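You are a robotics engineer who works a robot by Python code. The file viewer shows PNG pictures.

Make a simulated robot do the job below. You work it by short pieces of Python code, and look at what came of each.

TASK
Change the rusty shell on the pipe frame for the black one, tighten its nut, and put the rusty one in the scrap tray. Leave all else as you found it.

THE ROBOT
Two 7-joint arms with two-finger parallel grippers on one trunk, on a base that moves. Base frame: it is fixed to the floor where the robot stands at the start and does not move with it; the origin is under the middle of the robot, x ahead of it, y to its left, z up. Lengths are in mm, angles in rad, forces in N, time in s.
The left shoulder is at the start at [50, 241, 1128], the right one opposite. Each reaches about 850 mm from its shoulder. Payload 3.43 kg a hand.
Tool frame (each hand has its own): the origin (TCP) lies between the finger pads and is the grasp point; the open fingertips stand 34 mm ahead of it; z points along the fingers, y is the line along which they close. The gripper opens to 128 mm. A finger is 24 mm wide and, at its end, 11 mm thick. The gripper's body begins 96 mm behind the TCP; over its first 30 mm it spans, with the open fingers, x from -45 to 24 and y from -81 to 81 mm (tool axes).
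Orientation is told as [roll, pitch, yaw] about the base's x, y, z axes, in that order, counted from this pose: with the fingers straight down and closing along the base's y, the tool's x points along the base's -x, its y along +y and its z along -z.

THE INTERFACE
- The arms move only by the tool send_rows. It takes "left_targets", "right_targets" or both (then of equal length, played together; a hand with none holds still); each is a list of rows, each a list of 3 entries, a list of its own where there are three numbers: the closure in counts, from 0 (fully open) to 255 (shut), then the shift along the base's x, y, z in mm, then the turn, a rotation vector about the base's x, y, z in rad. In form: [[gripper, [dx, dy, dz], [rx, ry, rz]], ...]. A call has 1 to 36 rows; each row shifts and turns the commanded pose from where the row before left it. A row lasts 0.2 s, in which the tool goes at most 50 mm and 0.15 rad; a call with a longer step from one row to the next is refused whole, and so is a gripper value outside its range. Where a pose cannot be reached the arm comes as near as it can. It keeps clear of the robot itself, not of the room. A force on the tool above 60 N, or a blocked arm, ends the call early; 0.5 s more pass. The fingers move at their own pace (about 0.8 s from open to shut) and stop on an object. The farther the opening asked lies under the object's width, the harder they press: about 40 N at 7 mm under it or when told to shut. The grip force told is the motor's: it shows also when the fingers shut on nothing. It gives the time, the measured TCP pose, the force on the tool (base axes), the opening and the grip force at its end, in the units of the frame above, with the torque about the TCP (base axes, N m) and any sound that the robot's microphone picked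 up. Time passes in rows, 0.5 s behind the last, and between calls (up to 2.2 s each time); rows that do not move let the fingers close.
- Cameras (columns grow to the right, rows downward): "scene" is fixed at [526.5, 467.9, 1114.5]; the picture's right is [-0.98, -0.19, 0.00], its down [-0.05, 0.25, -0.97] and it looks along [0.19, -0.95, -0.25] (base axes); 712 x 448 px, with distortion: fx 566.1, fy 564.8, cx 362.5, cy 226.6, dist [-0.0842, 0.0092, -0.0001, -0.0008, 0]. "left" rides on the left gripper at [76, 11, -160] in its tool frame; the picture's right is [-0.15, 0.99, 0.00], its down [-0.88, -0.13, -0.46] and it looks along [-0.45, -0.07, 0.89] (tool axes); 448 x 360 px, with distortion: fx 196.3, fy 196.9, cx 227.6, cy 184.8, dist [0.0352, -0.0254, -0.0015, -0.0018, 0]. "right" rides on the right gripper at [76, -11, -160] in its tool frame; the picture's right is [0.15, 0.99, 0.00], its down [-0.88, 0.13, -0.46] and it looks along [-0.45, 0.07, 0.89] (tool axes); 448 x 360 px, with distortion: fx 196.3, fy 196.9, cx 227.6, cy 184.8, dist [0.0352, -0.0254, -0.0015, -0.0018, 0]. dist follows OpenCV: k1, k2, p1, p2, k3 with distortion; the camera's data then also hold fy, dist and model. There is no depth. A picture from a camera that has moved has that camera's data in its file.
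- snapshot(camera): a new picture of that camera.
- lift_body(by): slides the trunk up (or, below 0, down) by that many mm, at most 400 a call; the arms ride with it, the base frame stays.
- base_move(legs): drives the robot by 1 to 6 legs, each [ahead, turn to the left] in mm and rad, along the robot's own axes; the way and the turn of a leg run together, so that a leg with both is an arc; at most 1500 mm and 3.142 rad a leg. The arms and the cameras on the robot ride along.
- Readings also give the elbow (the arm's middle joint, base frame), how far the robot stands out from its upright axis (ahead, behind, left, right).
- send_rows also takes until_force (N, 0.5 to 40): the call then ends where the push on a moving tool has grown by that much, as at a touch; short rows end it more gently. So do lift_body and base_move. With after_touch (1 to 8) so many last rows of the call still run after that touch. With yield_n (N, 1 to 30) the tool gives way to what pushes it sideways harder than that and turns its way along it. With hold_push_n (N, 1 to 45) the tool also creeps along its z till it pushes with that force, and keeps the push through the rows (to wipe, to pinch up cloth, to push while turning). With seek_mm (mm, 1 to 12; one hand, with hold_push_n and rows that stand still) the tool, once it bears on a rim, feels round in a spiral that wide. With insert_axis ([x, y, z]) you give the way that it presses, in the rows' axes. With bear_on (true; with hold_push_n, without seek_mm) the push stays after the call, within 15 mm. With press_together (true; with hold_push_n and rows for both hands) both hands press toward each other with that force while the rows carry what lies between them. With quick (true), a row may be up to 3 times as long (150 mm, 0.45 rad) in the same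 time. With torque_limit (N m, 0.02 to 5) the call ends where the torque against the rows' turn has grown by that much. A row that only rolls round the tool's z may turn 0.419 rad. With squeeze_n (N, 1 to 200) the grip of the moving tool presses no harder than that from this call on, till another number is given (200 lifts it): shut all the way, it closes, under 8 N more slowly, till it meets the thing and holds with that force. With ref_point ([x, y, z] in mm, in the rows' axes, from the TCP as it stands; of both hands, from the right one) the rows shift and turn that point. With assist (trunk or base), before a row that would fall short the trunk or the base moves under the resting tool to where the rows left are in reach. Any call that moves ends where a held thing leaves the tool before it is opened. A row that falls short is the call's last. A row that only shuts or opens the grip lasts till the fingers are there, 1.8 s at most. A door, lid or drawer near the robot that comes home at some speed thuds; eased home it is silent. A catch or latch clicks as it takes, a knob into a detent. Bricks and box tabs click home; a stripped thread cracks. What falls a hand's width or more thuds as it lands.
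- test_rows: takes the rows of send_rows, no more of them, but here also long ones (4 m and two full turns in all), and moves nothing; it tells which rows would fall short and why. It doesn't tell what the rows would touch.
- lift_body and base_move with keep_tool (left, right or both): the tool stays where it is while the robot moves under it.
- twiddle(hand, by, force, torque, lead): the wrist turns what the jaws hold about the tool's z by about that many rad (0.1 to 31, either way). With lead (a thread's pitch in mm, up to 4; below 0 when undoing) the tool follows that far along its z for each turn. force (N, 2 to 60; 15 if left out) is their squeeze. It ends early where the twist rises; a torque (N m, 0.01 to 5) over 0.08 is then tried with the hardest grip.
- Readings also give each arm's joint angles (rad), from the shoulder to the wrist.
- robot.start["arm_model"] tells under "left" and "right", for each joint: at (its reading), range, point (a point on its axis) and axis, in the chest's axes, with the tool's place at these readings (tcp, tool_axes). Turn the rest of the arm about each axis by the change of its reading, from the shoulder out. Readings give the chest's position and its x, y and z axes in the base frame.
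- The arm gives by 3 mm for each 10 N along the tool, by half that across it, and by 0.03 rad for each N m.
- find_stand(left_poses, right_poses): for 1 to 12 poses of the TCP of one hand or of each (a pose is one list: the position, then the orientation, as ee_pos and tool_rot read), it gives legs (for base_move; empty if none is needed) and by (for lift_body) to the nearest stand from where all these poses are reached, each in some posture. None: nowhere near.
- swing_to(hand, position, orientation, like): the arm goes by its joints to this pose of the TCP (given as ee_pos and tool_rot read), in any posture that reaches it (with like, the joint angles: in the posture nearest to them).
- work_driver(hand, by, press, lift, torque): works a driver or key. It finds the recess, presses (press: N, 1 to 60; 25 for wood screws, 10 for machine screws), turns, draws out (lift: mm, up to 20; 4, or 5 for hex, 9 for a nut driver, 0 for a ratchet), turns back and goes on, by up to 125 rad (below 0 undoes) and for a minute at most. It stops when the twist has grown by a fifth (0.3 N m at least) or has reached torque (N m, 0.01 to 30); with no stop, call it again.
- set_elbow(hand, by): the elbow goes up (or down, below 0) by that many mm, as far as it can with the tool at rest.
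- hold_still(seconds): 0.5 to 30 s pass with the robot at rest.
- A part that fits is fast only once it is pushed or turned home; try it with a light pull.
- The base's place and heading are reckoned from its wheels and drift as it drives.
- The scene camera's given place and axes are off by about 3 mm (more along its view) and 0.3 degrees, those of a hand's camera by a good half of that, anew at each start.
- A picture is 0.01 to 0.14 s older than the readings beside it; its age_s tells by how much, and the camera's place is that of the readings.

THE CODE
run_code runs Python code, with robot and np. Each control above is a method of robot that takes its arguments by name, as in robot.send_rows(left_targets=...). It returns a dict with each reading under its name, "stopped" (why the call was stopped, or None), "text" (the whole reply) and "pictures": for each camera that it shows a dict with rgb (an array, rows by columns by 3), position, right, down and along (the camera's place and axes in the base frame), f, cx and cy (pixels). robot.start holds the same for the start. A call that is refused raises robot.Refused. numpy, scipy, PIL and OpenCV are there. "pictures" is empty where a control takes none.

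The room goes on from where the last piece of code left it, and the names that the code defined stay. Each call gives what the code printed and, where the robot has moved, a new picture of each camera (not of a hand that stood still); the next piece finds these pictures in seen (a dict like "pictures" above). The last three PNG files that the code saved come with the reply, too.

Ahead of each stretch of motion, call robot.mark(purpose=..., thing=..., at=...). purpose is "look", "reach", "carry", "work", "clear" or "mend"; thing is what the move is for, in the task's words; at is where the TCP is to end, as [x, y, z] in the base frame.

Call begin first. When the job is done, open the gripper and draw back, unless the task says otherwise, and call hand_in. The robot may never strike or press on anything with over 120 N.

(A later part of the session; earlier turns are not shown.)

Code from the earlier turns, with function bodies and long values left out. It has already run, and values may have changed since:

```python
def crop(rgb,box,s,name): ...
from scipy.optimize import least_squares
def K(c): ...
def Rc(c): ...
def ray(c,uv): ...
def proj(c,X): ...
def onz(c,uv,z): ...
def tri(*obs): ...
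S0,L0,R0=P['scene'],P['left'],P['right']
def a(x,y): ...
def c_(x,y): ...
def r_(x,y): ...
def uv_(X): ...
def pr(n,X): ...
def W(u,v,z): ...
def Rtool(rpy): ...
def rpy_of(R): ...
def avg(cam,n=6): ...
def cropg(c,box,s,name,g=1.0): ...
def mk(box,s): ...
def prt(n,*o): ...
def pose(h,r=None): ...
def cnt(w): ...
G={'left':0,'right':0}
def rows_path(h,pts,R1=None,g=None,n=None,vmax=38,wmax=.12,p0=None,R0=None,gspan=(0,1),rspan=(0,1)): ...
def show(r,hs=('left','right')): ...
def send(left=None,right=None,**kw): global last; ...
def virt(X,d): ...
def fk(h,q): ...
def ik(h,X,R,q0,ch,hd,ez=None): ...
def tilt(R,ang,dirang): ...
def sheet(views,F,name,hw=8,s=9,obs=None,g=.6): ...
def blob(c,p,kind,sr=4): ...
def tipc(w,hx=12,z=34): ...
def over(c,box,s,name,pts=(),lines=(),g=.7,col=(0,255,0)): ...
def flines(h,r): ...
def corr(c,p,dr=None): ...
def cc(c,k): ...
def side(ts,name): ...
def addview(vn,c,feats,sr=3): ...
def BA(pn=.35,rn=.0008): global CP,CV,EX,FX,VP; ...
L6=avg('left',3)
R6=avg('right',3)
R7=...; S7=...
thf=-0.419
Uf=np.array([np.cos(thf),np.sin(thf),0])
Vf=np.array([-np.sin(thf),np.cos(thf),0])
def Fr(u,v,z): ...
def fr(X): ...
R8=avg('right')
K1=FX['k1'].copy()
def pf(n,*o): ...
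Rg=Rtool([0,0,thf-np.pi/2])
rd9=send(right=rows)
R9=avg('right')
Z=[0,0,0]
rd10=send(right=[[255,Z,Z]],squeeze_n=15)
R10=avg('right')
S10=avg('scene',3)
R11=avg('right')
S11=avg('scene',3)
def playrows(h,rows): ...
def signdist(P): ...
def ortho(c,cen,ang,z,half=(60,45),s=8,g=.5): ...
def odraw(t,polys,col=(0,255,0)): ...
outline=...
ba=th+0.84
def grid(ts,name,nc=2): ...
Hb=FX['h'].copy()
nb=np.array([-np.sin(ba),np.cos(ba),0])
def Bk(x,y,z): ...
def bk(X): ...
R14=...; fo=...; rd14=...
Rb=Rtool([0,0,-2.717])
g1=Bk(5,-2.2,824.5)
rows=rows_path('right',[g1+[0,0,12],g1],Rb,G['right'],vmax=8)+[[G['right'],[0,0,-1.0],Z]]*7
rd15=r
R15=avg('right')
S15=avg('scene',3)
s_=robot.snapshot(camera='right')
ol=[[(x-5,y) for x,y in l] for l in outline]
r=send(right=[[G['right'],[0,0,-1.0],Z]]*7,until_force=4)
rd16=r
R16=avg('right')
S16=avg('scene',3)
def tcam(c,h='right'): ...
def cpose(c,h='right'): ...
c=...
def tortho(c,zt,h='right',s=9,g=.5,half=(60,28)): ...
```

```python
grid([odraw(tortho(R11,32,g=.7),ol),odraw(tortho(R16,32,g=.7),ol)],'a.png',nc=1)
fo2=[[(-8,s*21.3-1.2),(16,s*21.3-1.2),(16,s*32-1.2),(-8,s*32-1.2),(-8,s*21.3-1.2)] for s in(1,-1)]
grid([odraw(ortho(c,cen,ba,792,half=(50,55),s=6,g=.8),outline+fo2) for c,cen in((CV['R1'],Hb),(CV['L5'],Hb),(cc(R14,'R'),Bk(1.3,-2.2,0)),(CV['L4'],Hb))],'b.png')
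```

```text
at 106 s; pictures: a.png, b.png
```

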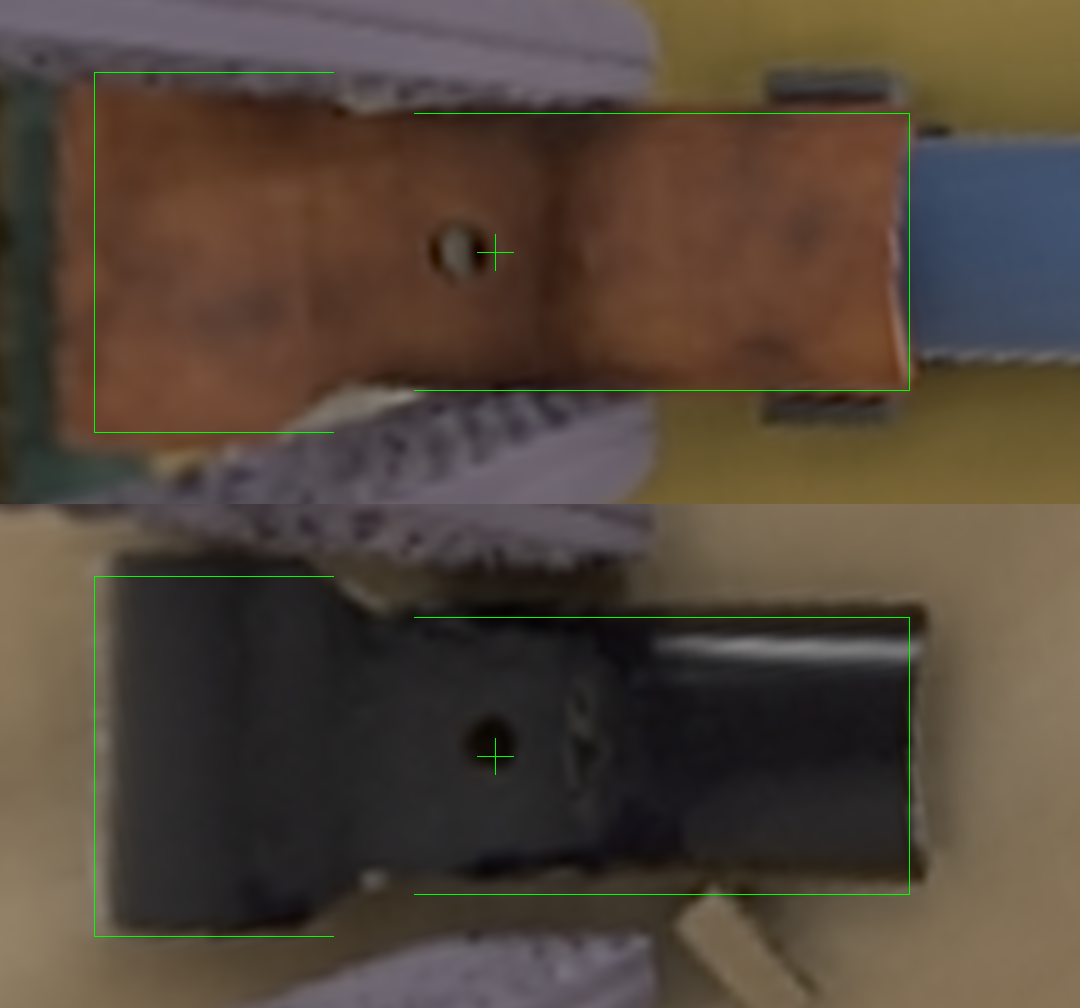

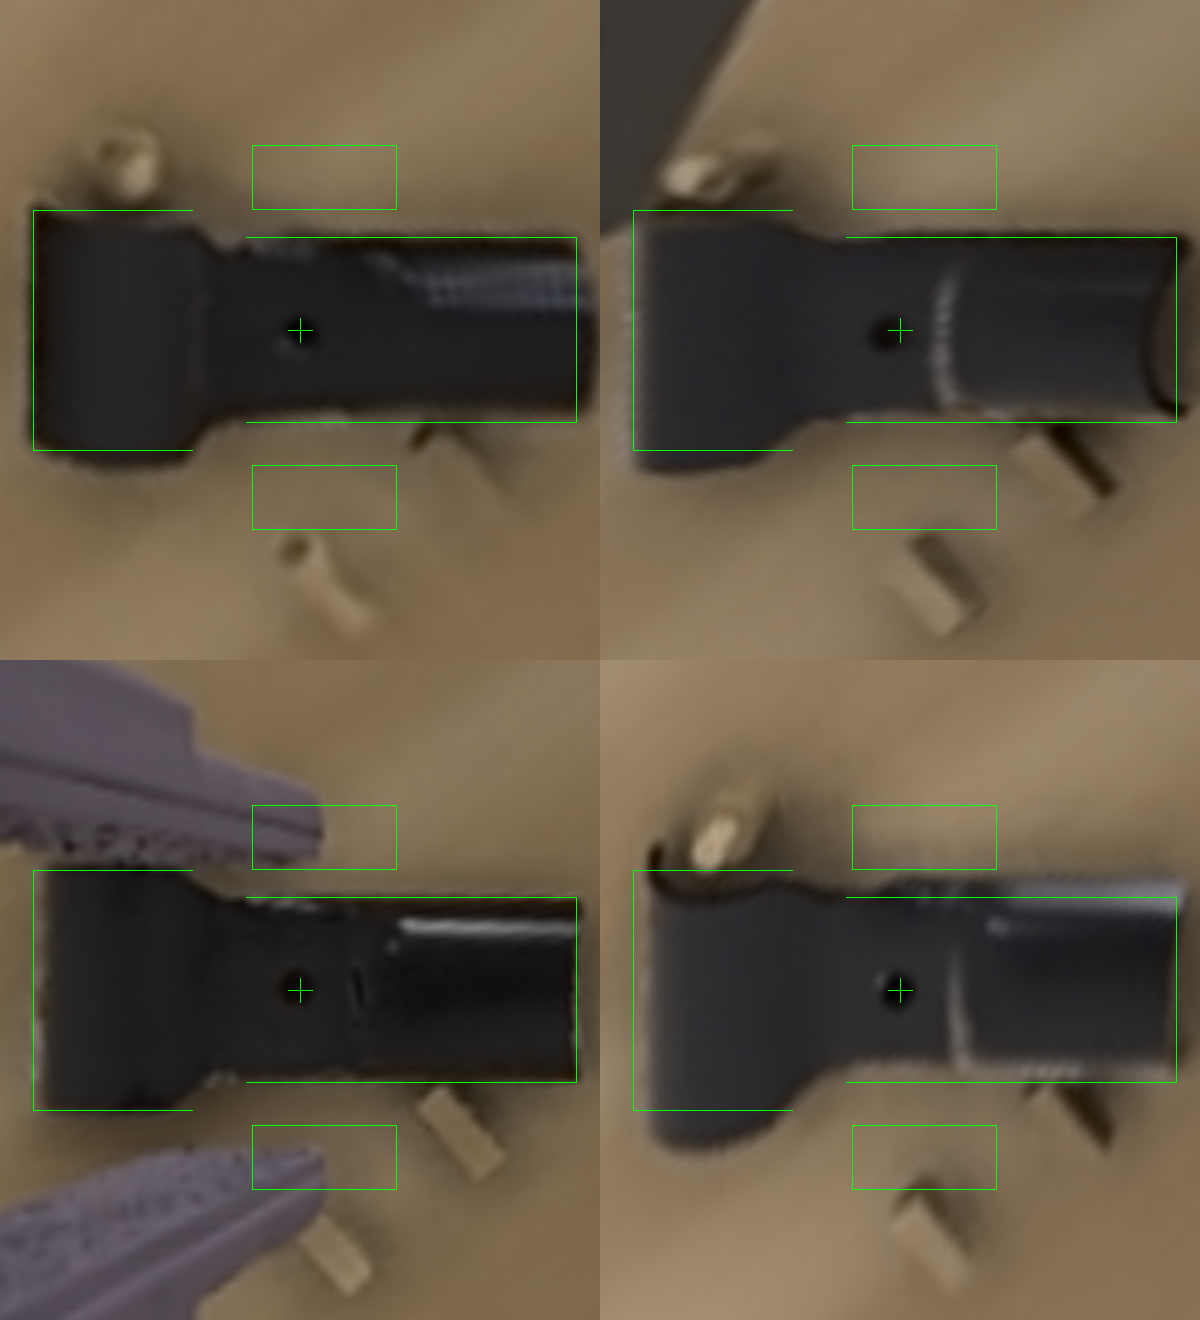

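```python
def screw(c,p,hw=9):
    rgb=np.asarray(c['rgb'],float);x,y=int(round(p[0])),int(round(p[1]))
    if x<hw or y<hw or x+hw>=rgb.shape[1]:return None
    w=rgb[y-hw:y+hw+1,x-hw:x+hw+1];I=w[...,0]-w[...,2];bg=np.median(np.r_[I[0],I[-1],I[:,0],I[:,-1]])
    m=np.clip(((bg-I)/(bg-I.min())-.3)/.4,0,1);Y,X=np.mgrid[-hw:hw+1,-hw:hw+1]
    return np.array([x+(m*X).sum()/m.sum(),y+(m*Y).sum()/m.sum()])
for nm,c in(('R8',R8),('R10',R10),('R11',R11)):
    k=cc(c,'R')
    print(nm,[(fn,None if screw(k,proj(k,FX[fn])[0]) is None else screw(k,proj(k,FX[fn])[0])-proj(k,FX[fn])[0]) for fn in('s1','s2','s3','s4')])
ts=[odraw(ortho(c,K1,thf+np.pi/2,808.5,half=(60,30),s=5,g=.7),outline) for c in(CV['L4'],CV['L5'],corr(R7,CP['R']+VP['R3']),CV['R8'],cc(R9,'R'),corr(S7,CP['S']))]
grid(ts,'a.png')
ts=[odraw(ortho(c,Hb,ba,788.5,half=(60,30),s=5,g=.7),outline) for c in(CV['L4'],CV['L5'],CV['R3'],cc(R14,'R'),cc(R16,'R'),corr(S7,CP['S']))]
grid(ts,'b.png')
```

```text
R8 [('s1', array([-0.05,  0.35])), ('s2', array([0.1 , 0.46])), ('s3', array([5.54, 4.07])), ('s4', array([0.92, 1.  ]))]
R10 [('s1', array([0.84, 0.93])), ('s2', None), ('s3', array([0.47, 0.52])), ('s4', array([0.48, 1.36]))]
R11 [('s1', array([1.16, 0.9 ])), ('s2', None), ('s3', array([1.31, 0.19])), ('s4', array([1.64, 0.49]))]
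at 106 s; pictures: a.png, b.png
```

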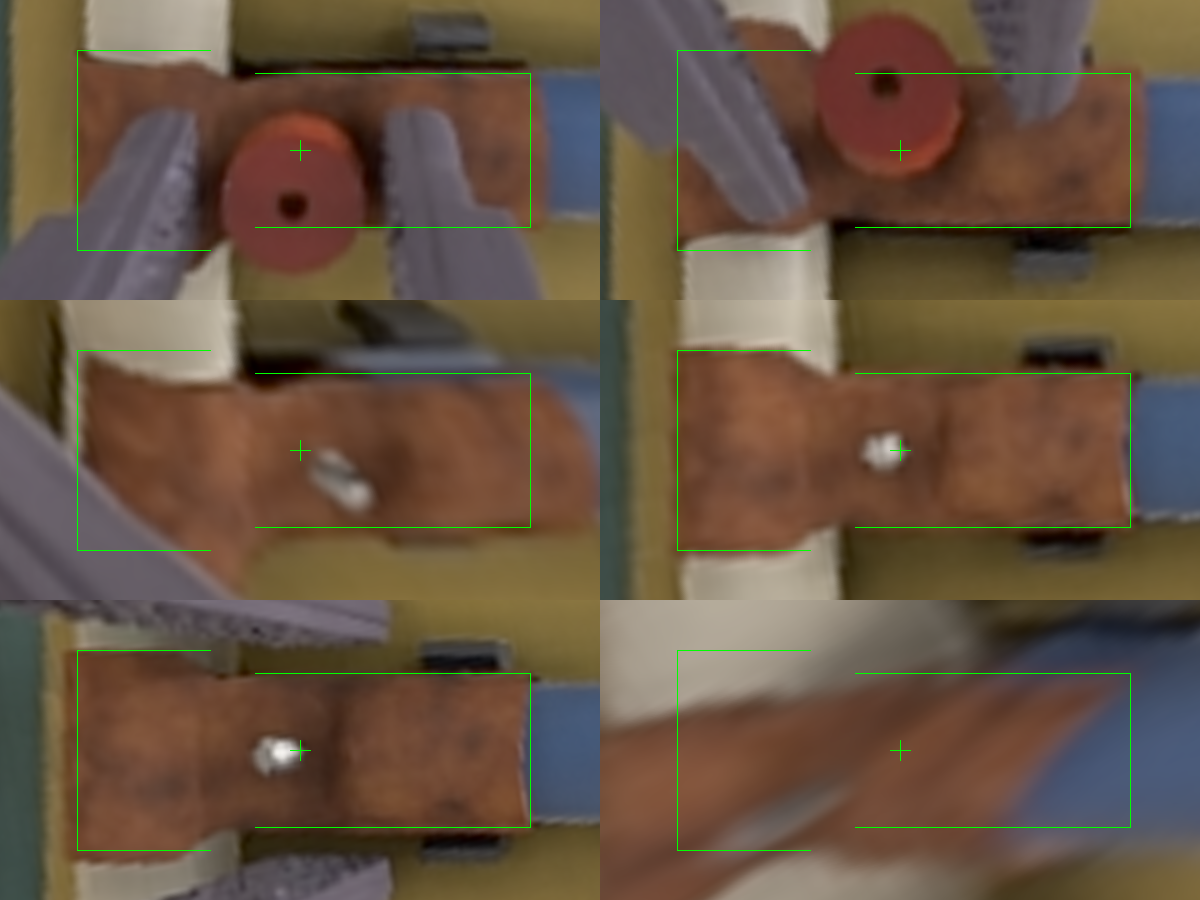

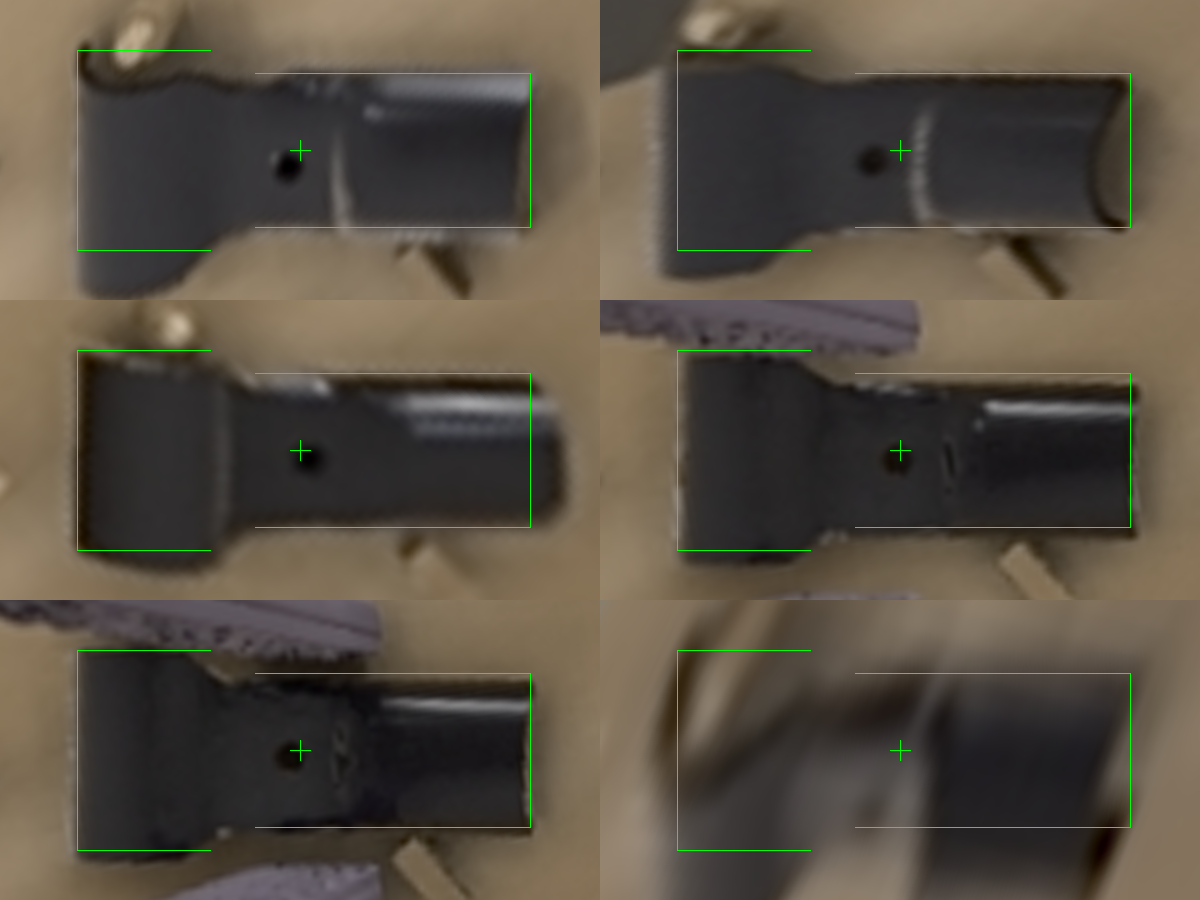

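```python
rd17=send(right=[[255,(nb*0.8).tolist(),Z]],squeeze_n=16);print(bk(pose('right')[0]))
R17=avg('right');S17=avg('scene',3)
grid([odraw(tortho(R11,32,g=.6),ol),odraw(tortho(R17,32,g=.6),ol)],'a.png',nc=1)
over(cc(S17,'S'),(425,215,505,277),13,'b.png',pts=[Hb])
```

```text
t 107.5 stopped None
right_ee_pos: [536.6, -586.0, 822.4]
right_tool_rot: [-0.001, -0.002, -2.718]
right_force: [0.7, -0.1, 3.0]
right_wrist_torque: [0.03, 0.02, 0.04]
right_gripper_width: 30.6
right_gripper_force: 15.2
right_joint angles: [1.318, 1.105, -1.471, 1.794, -1.71, 1.477, -0.279]
right_elbow: [240.1, -607.9, 1088.3]
right joints allow a turn about the tool's z of: [3.316, -2.618]
stands out: [512.0, 280.0, 487.0, 573.0]
chest position: [330.8, -70.2, 1127.9]
[  5.46  -0.73 822.4 ]
at 108 s; pictures: scene, right, a.png, b.png
```

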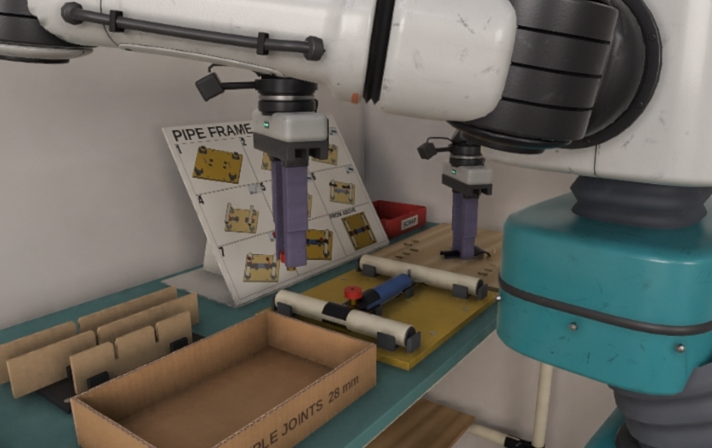

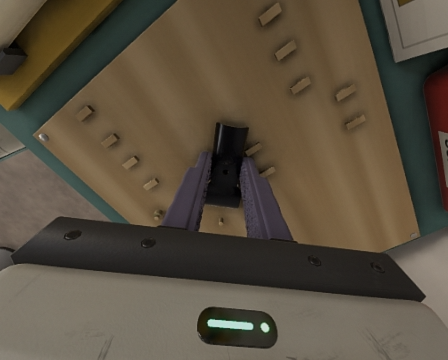

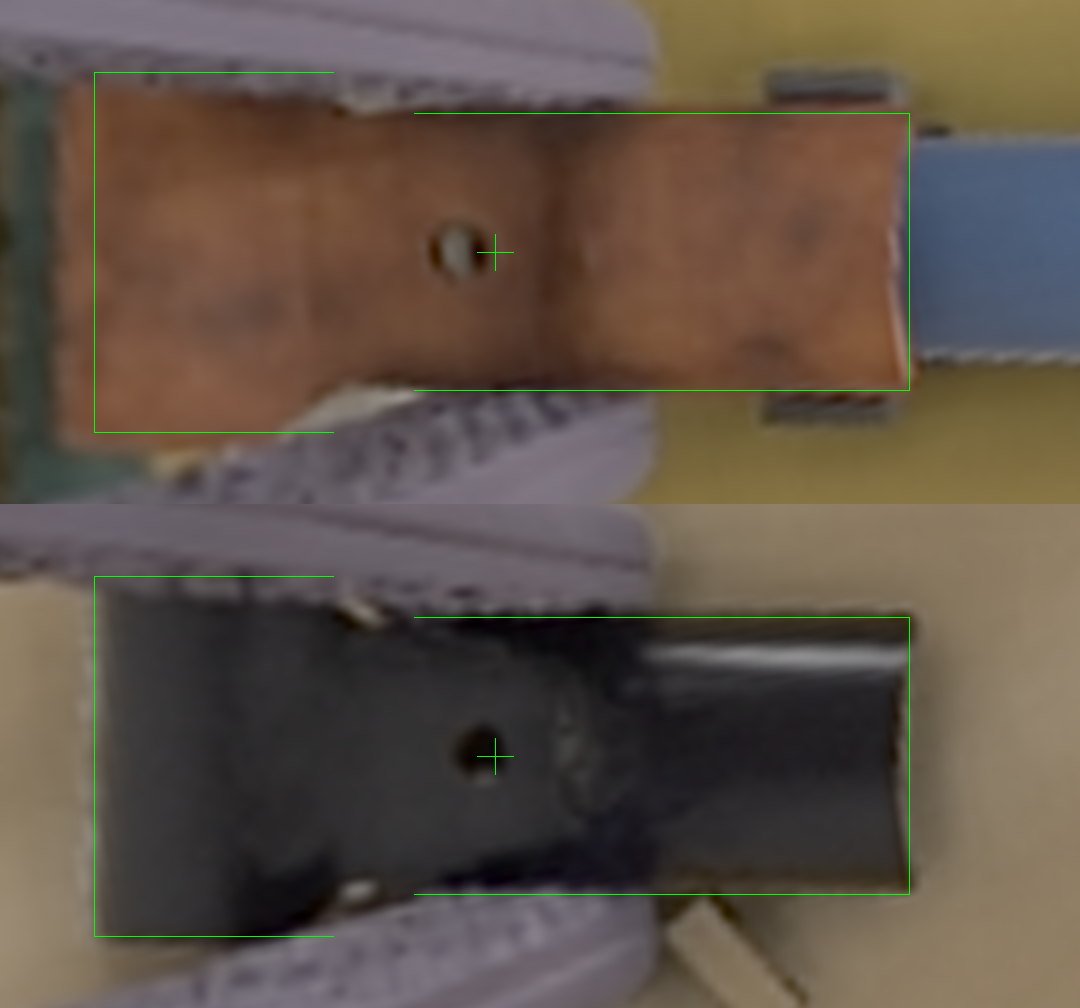

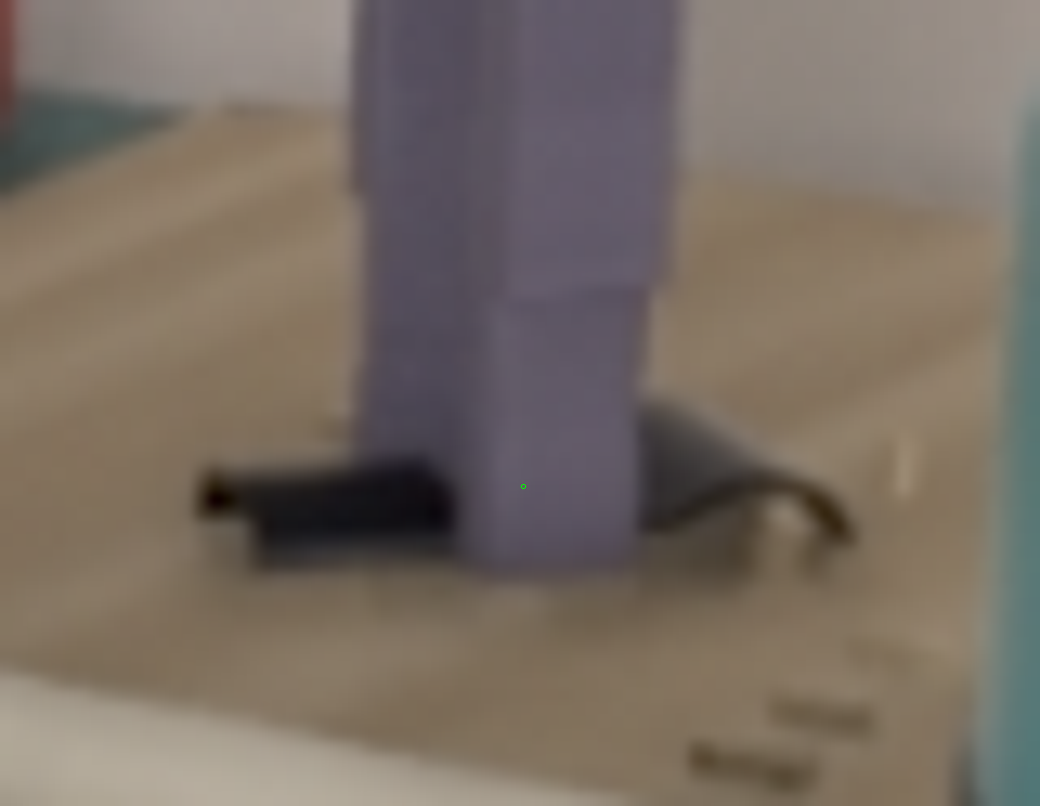

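```python
seat=Fr(0,5,842.5)
robot.mark(purpose="carry",thing="black shell",at=seat.tolist())
rd18=send(right=[[255,[0,0,d],Z] for d in(4,8,8)])
R18=avg('right',3)
h17=blob(R17,(225,171),'h',3);h18=blob(R18,(225,171),'h',3);print(h17,h18)
if not rd18['stopped'] and np.linalg.norm(h17-h18)<1.5 and rd18['right_gripper_width']>29.5:
    p,R=pose('right');hv=seat+[0,0,20]
    rows=rows_path('right',[p+[0,0,60],hv+[0,0,45],hv],Rg,255,vmax=34,rspan=(.1,.9))
    for p_,R_ in playrows('right',rows):print(fr(p_))
    if robot.test_rows(right_targets=rows)['text'].startswith('every'):
        rd19=send(right=rows);print(fr(pose('right')[0]))
R19=avg('right');S19=avg('scene')
grid([odraw(tortho(R11,32,g=.6),ol),odraw(tortho(R19,32,g=.6),ol)],'a.png',nc=1)
side([over(cc(s_,'S'),(380,235,440,300),10,None,pts=[FX['bolt']]) for s_ in(S11,S19)],'b.png')
```

```text
t 108.6 stopped None
right_ee_pos: [537.4, -585.7, 841.5]
right_tool_rot: [-0.001, -0.002, -2.718]
right_force: [-0.2, -0.7, 0.0]
right_wrist_torque: [0.01, 0.02, 0.01]
right_gripper_width: 30.6
right_gripper_force: 14.8
right_joint angles: [1.347, 1.11, -1.45, 1.806, -1.686, 1.52, -0.278]
right_elbow: [240.0, -609.9, 1093.8]
right joints allow a turn about the tool's z of: [3.316, -2.618]
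stands out: [512.0, 280.0, 487.0, 574.0]
chest position: [330.9, -70.4, 1127.9]
[224.87 171.74] [225.97 174.53]
at 109 s; pictures: scene, right, a.png, b.png
```

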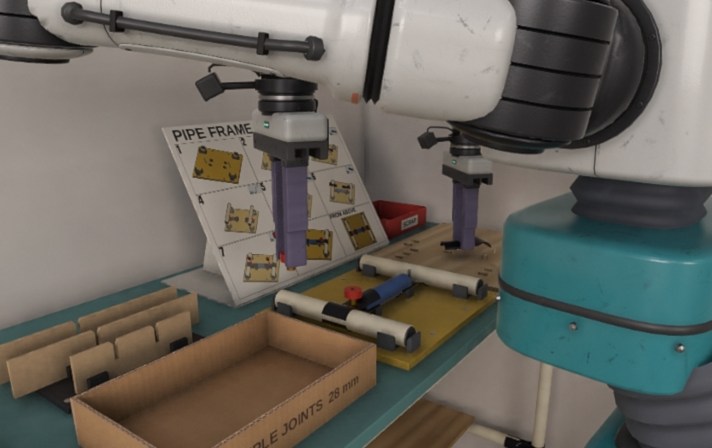

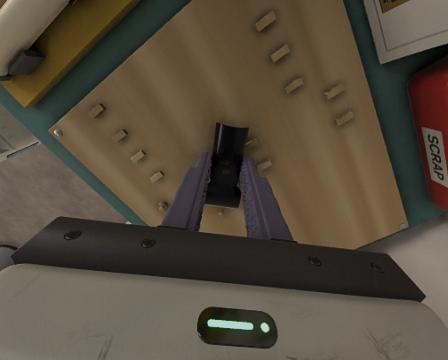

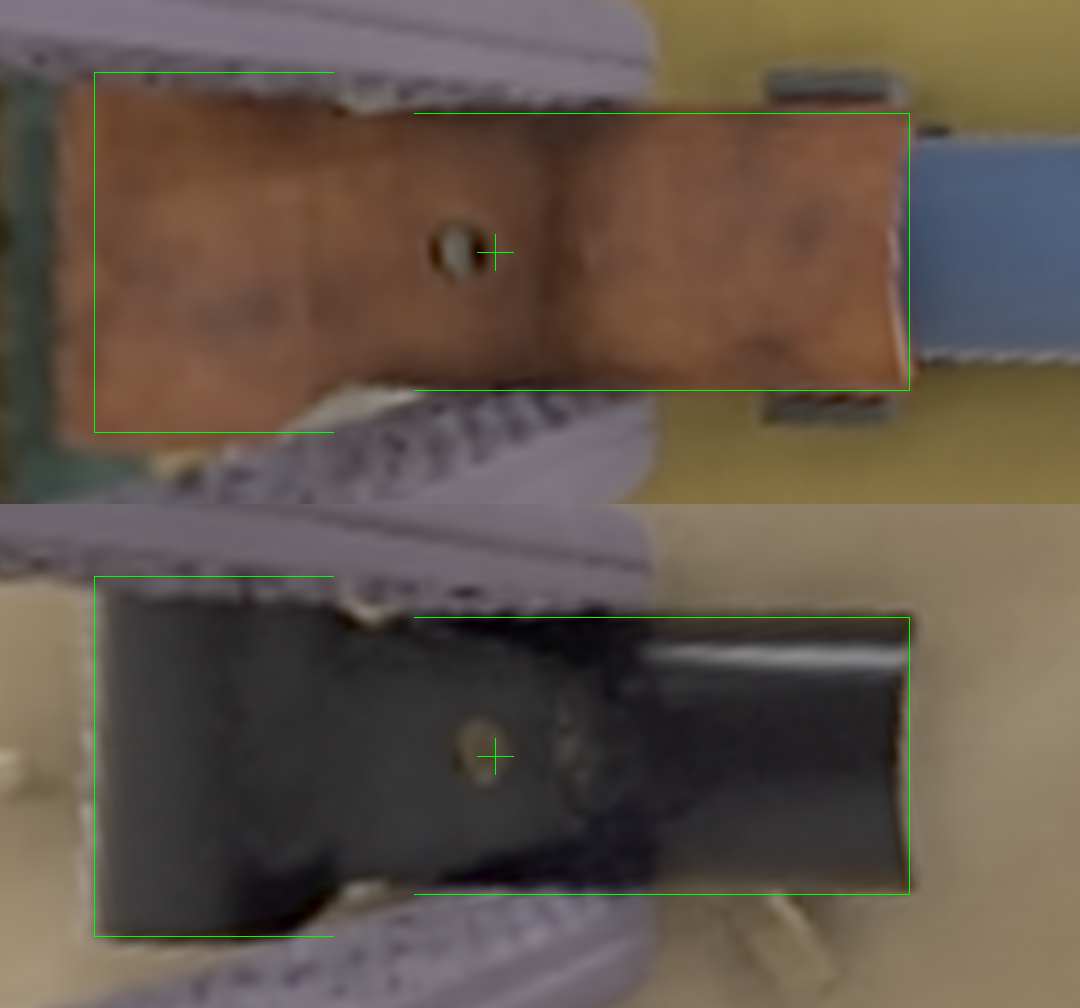

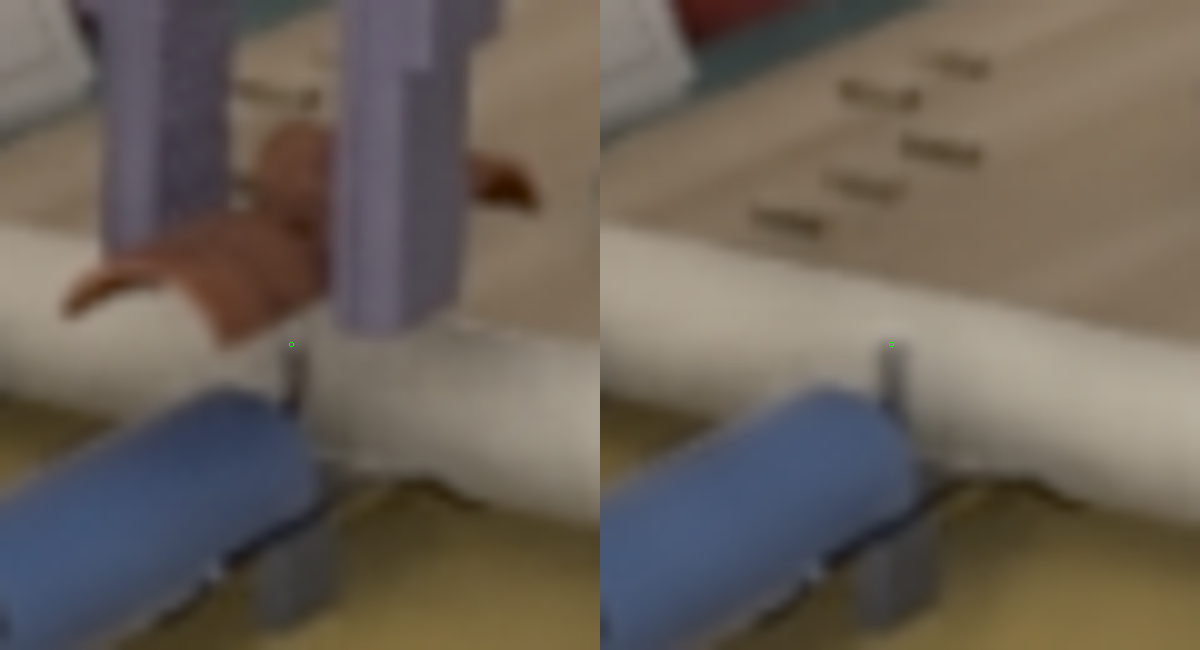

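```python
p,R=pose('right');hv=Fr(0.8,5,861)
rows=rows_path('right',[p+[0,0,60],hv+[0,0,50],hv],Rg,255,vmax=34,rspan=(.1,.9))
for p_,R_ in playrows('right',rows):print(fr(p_))
if robot.test_rows(right_targets=rows)['text'].startswith('every'):
    rd20=send(right=rows);print(fr(pose('right')[0]))
R20=avg('right');S20=avg('scene')
grid([odraw(tortho(R11,32,g=.6),ol),odraw(tortho(R20,32,g=.6),ol)],'a.png',nc=1)
side([over(cc(s_,'S'),(380,235,440,300),10,None,pts=[FX['bolt']]) for s_ in(S11,S20)],'b.png')
```

```text
[   8.69 -211.27  854.27]
[   8.13 -196.09  868.92]
[   7.24 -171.46  880.29]
[   6.14 -141.33  887.99]
[   4.94 -108.53  892.24]
[  3.73 -75.46 893.11]
[  2.6  -44.47 890.49]
[  1.64 -18.11 884.02]
[  0.98  -0.05 873.09]
[  0.8   5.  861. ]
t 110.9 stopped None
right_ee_pos: [618.9, -379.9, 858.5]
right_tool_rot: [0.001, 0.003, -1.99]
right_force: [-1.2, 0.3, -1.4]
right_wrist_torque: [0.03, -0.03, -0.02]
right_gripper_width: 30.6
right_gripper_force: 14.8
right_joint angles: [1.401, 0.613, -1.48, 1.937, -1.703, 1.611, -0.382]
right_elbow: [388.9, -573.8, 1081.5]
right joints allow a turn about the tool's z of: [3.491, -2.618]
stands out: [474.0, 280.0, 487.0, 462.0]
chest position: [332.7, -68.1, 1126.9]
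[ -0.46   6.29 858.5 ]
at 111 s; pictures: scene, right, a.png, b.png
```

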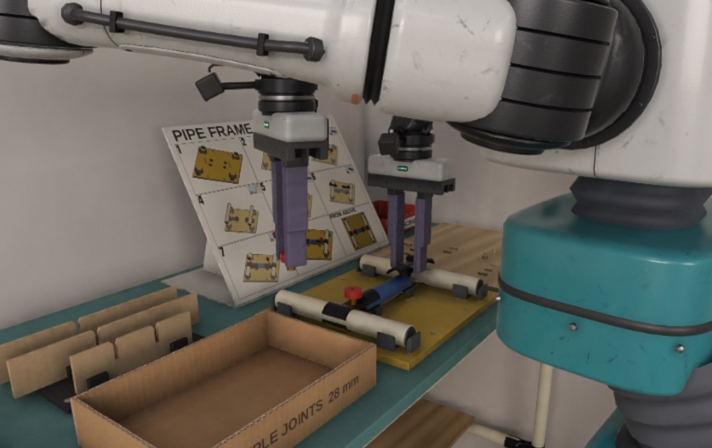

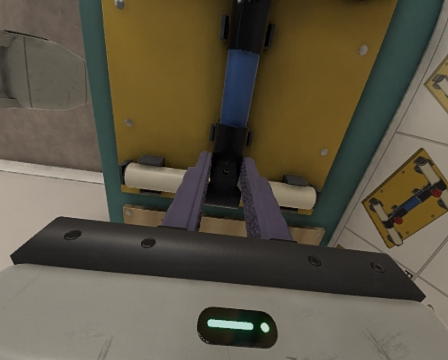

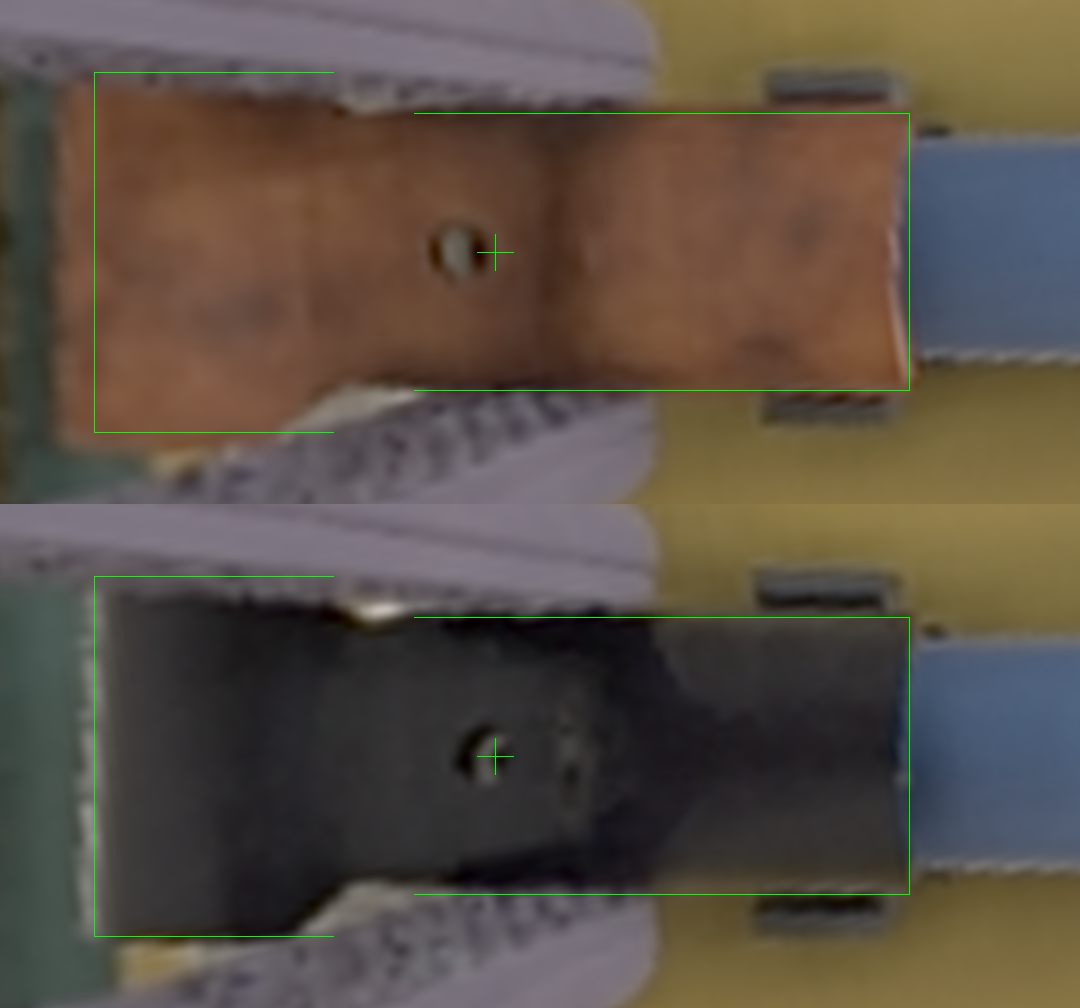

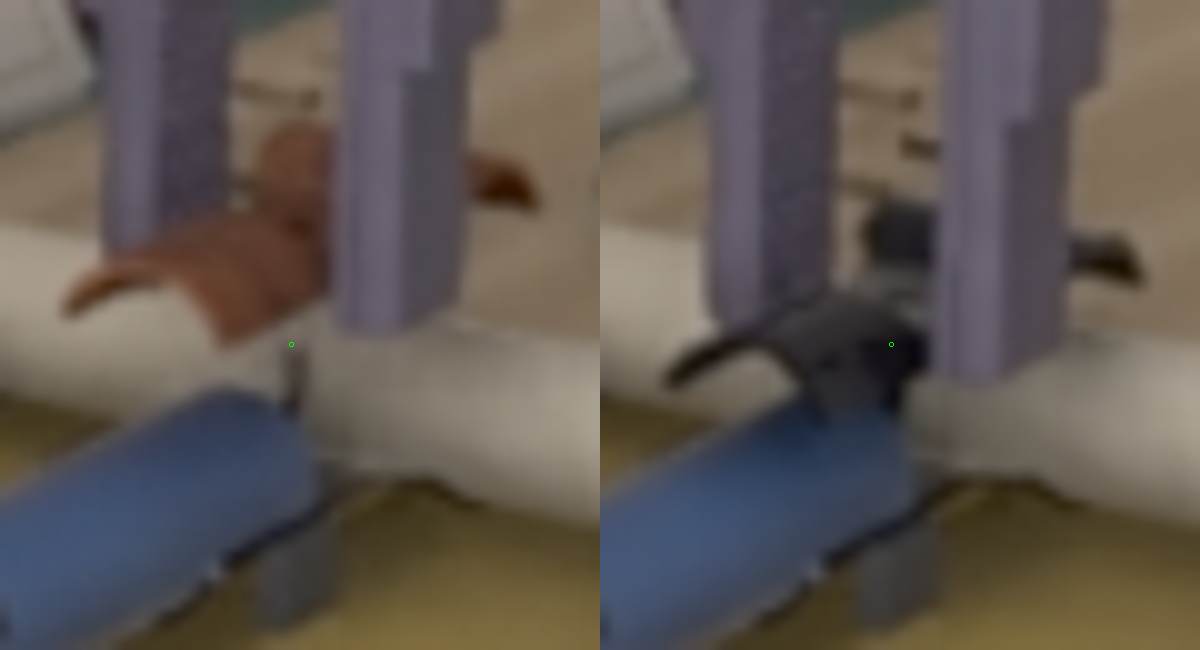

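```python
def refine(c,k,feats,wr=.0012):
    k0=cc(c,k);ob={}
    for fn in feats:
        p=proj(k0,FX[fn])[0]
        q=blob(k0,p,'k',3) if fn[0]=='k' else screw(k0,p,9 if fn in('s2','s4') else 7)
        if q is not None:ob[fn]=q
    def f(x):
        k1=corr(k0,x);return np.r_[np.ravel([(proj(k1,FX[fn])[0]-q)/.25 for fn,q in ob.items()]),x[:3]/1.5,x[3:]/wr]
    s=least_squares(f,np.zeros(6),x_scale=[1,1,1,.003,.003,.003]);print('res',s.fun[:-6]*.25);return corr(k0,s.x)
def toolpt(uv,zt,h='right'):
    return onz(tcam(R10,h),uv,zt)
for nm,c,hx,hy,zt in(('R10',R10,459,252,24.3),('R11',R11,459,252,24.3),('R20',R20,483,753-504,28.5)):
    k=refine(c,'R',['s1','s3','s4']);p,R=cpose(k)
    q=np.array([hx/9-60,(hy/9-28),32]);o=tcam(R10)['position'];q=o+(q-o)*(zt-o[2])/(32-o[2])
    print(nm,'tcp',fr(p),rpy_of(R)*1000,'hole tool',q,'hole',fr(p+R@q))
```

```text
res [ 0.07 -0.04 -0.05  0.22 -0.04 -0.16]
R10 tcp [  0.41   5.27 838.05] [   -3.56    -1.93 -1986.13] hole tool [-5.6  -0.42 24.3 ] hole [ -0.08  -0.38 813.77]
res [ 0.04 -0.23 -0.    0.29 -0.07 -0.05]
R11 tcp [ -0.72   6.18 864.91] [   -3.66     1.78 -1984.25] hole tool [-5.6  -0.42 24.3 ] hole [ -1.2    0.62 840.61]
res [ 0.06  0.06  0.01  0.1  -0.13 -0.15]
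R20 tcp [ -1.27   5.45 857.02] [    2.14     2.09 -1991.15] hole tool [-4.84 -0.52 28.5 ] hole [ -1.73   0.67 828.51]
at 111 s; pictures: none, as the robot has not moved
```

```python
qh=np.array([-4.84,-.52,28.5])
def holepos():
    c=avg('right',4);k=refine(c,'R',['s1','s3','s4']);p,R=cpose(k);h=fr(p+R@qh);print('hole',h,rpy_of(R)*1000);return h,c
d=Uf*1.75-Vf*.9
r=send(right=[[255,(d+[0,0,-2.5]).tolist(),Z]])
h,R21=holepos()
e=np.array([0,-.25])-h[:2]
if np.linalg.norm(e)<1.0:
    d=Uf*e[0]+Vf*e[1]
    rows=[[255,(d+[0,0,-1]).tolist(),Z]]+[[255,[0,0,-1.5],Z]]*9
    rd22=send(right=rows,until_force=4)
    h,R22=holepos();S22=avg('scene',4)
    grid([odraw(tortho(R10,32,g=.6),ol),odraw(tortho(R22,32,g=.6),ol)],'a.png',nc=1)
    side([over(cc(s_,'S'),(380,235,440,300),10,None,pts=[FX['bolt']]) for s_ in(S10,S22)],'b.png')
```

```text
t 111.4 stopped None
right_ee_pos: [619.8, -383.3, 857.5]
right_tool_rot: [0.001, 0.004, -1.994]
right_force: [-0.1, -0.3, -0.4]
right_wrist_torque: [0.01, 0.0, 0.01]
right_gripper_width: 30.6
right_gripper_force: 14.7
right_joint angles: [1.401, 0.616, -1.48, 1.927, -1.703, 1.607, -0.394]
right_elbow: [389.0, -575.7, 1081.0]
right joints allow a turn about the tool's z of: [3.491, -2.618]
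stands out: [477.0, 280.0, 487.0, 463.0]
chest position: [332.7, -68.2, 1126.9]
res [ 0.01  0.01  0.05  0.14 -0.1  -0.13]
hole [  1.2   -1.54 827.36] [    0.57     3.08 -1992.49]
at 111 s; pictures: scene, right
```

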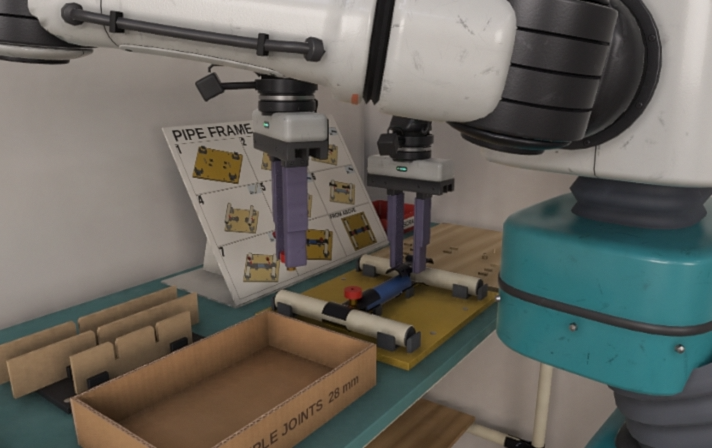

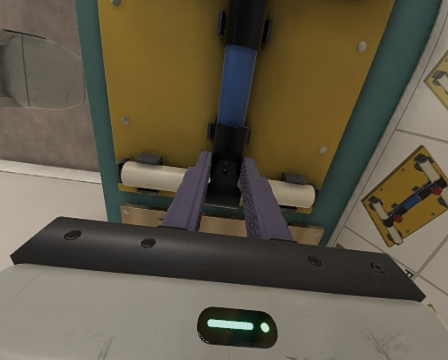

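```python
d=Uf*e[0]+Vf*e[1]
r=send(right=[[255,(d+[0,0,-2.0]).tolist(),Z]])
h,R21=holepos()
e=np.array([0,-.25])-h[:2]
if np.linalg.norm(e)<1.0:
    d=(Uf*e[0]+Vf*e[1])*.7
    rows=[[255,(d+[0,0,-1]).tolist(),Z]]+[[255,[0,0,-1.5],Z]]*8
    rd22=send(right=rows,until_force=4)
    h,R22=holepos();S22=avg('scene',4)
    grid([odraw(tortho(R10,32,g=.6),ol),odraw(tortho(R22,32,g=.6),ol)],'a.png',nc=1)
    side([over(cc(s_,'S'),(380,235,440,300),10,None,pts=[FX['bolt']]) for s_ in(S10,S22)],'b.png')
```

```text
t 111.9 stopped None
right_ee_pos: [619.0, -382.7, 854.7]
right_tool_rot: [0.003, 0.003, -1.994]
right_force: [0.4, -0.9, -0.5]
right_wrist_torque: [-0.01, 0.02, 0.03]
right_gripper_width: 30.6
right_gripper_force: 15.1
right_joint angles: [1.396, 0.611, -1.484, 1.93, -1.71, 1.604, -0.387]
right_elbow: [387.7, -573.5, 1081.8]
right joints allow a turn about the tool's z of: [3.491, -2.618]
stands out: [476.0, 280.0, 487.0, 462.0]
chest position: [332.7, -68.1, 1126.9]
res [ 0.07 -0.09  0.1   0.29 -0.14 -0.17]
hole [  0.06   0.33 825.05] [   -1.49     4.21 -1991.23]
t 114.0 stopped None
right_ee_pos: [618.8, -380.8, 843.4]
right_tool_rot: [0.002, 0.002, -1.994]
right_force: [-0.5, 0.1, 2.3]
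right_wrist_torque: [-0.04, 0.05, 0.04]
right_gripper_width: 30.6
right_gripper_force: 15.0
right_joint angles: [1.377, 0.609, -1.497, 1.923, -1.733, 1.588, -0.391]
right_elbow: [387.5, -573.9, 1079.7]
right joints allow a turn about the tool's z of: [3.491, -2.618]
stands out: [476.0, 280.0, 487.0, 461.0]
chest position: [332.6, -68.1, 1126.9]
res [ 0.04 -0.16  0.05  0.23 -0.12 -0.07]
hole [ -0.17   0.26 813.75] [    0.58     1.87 -1990.69]
at 114 s; pictures: scene, right, a.png, b.png
```

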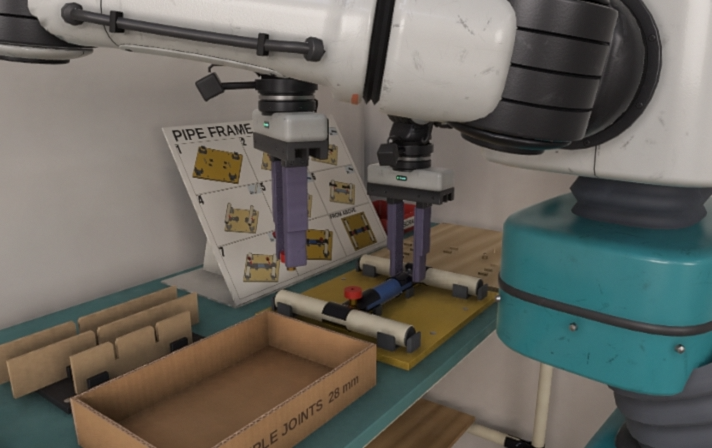

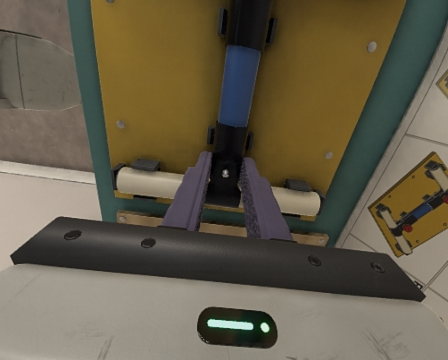

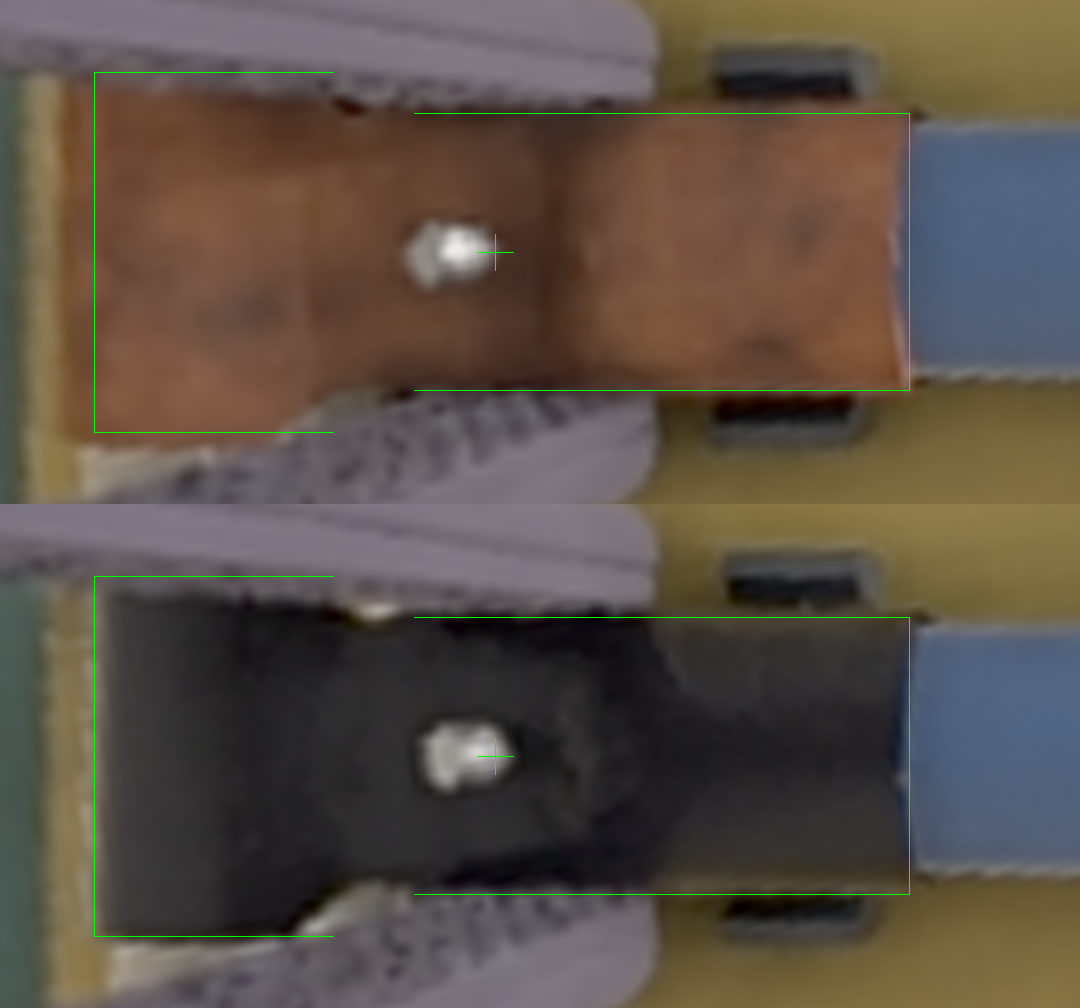

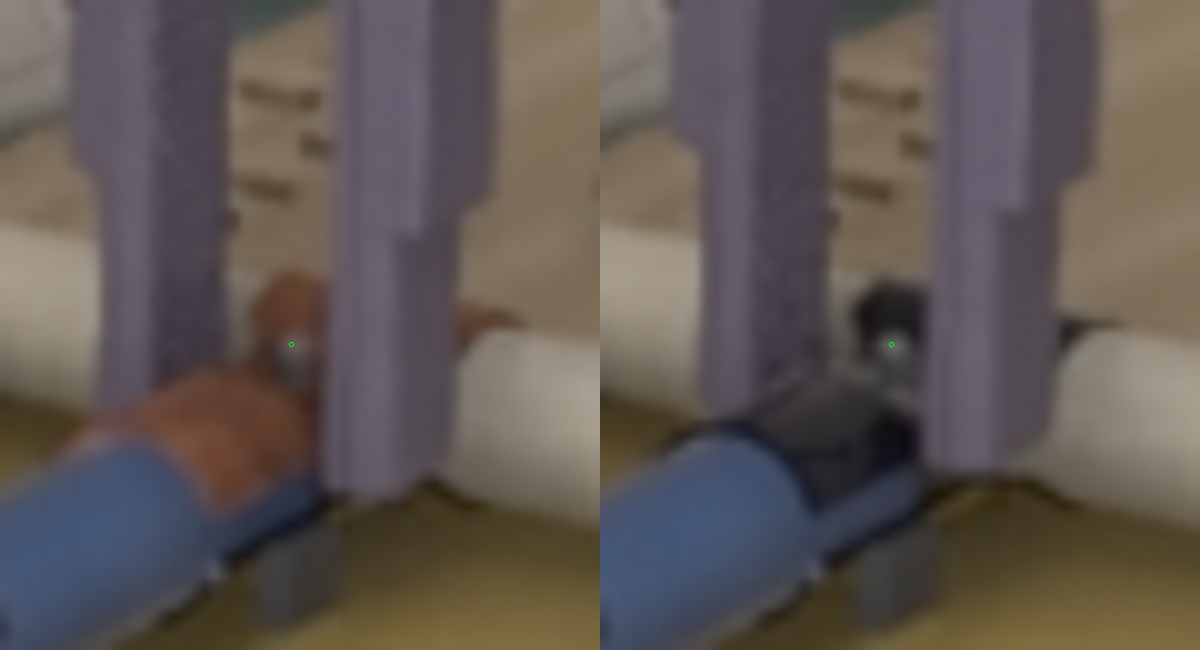

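```python
k6=refine(L6,'L',['s1','s2','s4','k2']);p6,Rl6=cpose(k6,'left');cr=corr(R6,CP['R']+VP['R3'])
X,e_=tri((k6,blob(k6,(228,169),'k')),(cr,blob(cr,(375,209),'k',3)));qn=Rl6.T@(X-p6);print('nut top',fr(X),e_,'tool',qn,'tcp',fr(p6),rpy_of(Rl6))
park=W(700,-338,935)
robot.mark(purpose="clear",thing="black shell",at=park.tolist())
p,R=pose('right')
rr=[[cnt(44),Z,Z]];G['right']=cnt(44)
rr+=rows_path('right',[p+[0,0,70],p+[0,0,95],park],Rtool([0,0,-0.55]),cnt(44),vmax=42,wmax=.145,rspan=(.12,1))
for p_,R_ in playrows('right',rr)[:6]:print(fr(p_),rpy_of(R_))
t=robot.test_rows(right_targets=rr)['text'];print(len(rr),t)
if t.startswith('every'):
    rd23=send(right=rr);R23=avg('right');S23=avg('scene')
    over(cc(R23,'R'),(300,100,448,220),8,'a.png',pts=[FX['bolt']],g=.6)
    side([over(cc(s_,'S'),(380,245,440,300),10,None,pts=[FX['bolt']]) for s_ in(S7,S23)],'b.png')
```

```text
res [ 0.03  0.21  1.04 -0.12 -0.71 -0.08]
nut top [  0.58   0.38 845.15] [0.26, 0.26] tool [-0.72 -0.16 24.28] tcp [  0.83   0.93 869.43] [ 0.01  0.   -2.49]
[ -0.19   5.42 843.4 ] [ 0.    0.   -1.99]
[ -0.19   5.4  852.68] [ 0.    0.   -1.99]
[ -0.21   5.03 866.36] [ 0.    0.   -1.99]
[ -0.37   2.83 883.62] [ 0.    0.   -1.97]
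[ -0.98  -5.47 902.14] [ 0.    0.   -1.85]
[ -2.27 -23.13 916.27] [ 0.    0.   -1.72]
16 every row is in reach
t 118.0 stopped None
right_ee_pos: [507.4, -589.2, 937.8]
right_tool_rot: [0.0, -0.004, -0.544]
right_force: [0.0, 0.1, 0.3]
right_wrist_torque: [-0.01, 0.02, 0.02]
right_gripper_width: 44.6
right_gripper_force: 0.2
right_joint angles: [1.489, 1.208, -1.325, 1.89, -1.55, 1.738, -2.464]
right_elbow: [210.4, -607.5, 1124.1]
right joints allow a turn about the tool's z of: [5.411, -0.524]
stands out: [469.0, 280.0, 487.0, 589.0]
chest position: [331.6, -68.6, 1129.2]
at 118 s; pictures: scene, right, a.png, b.png
```

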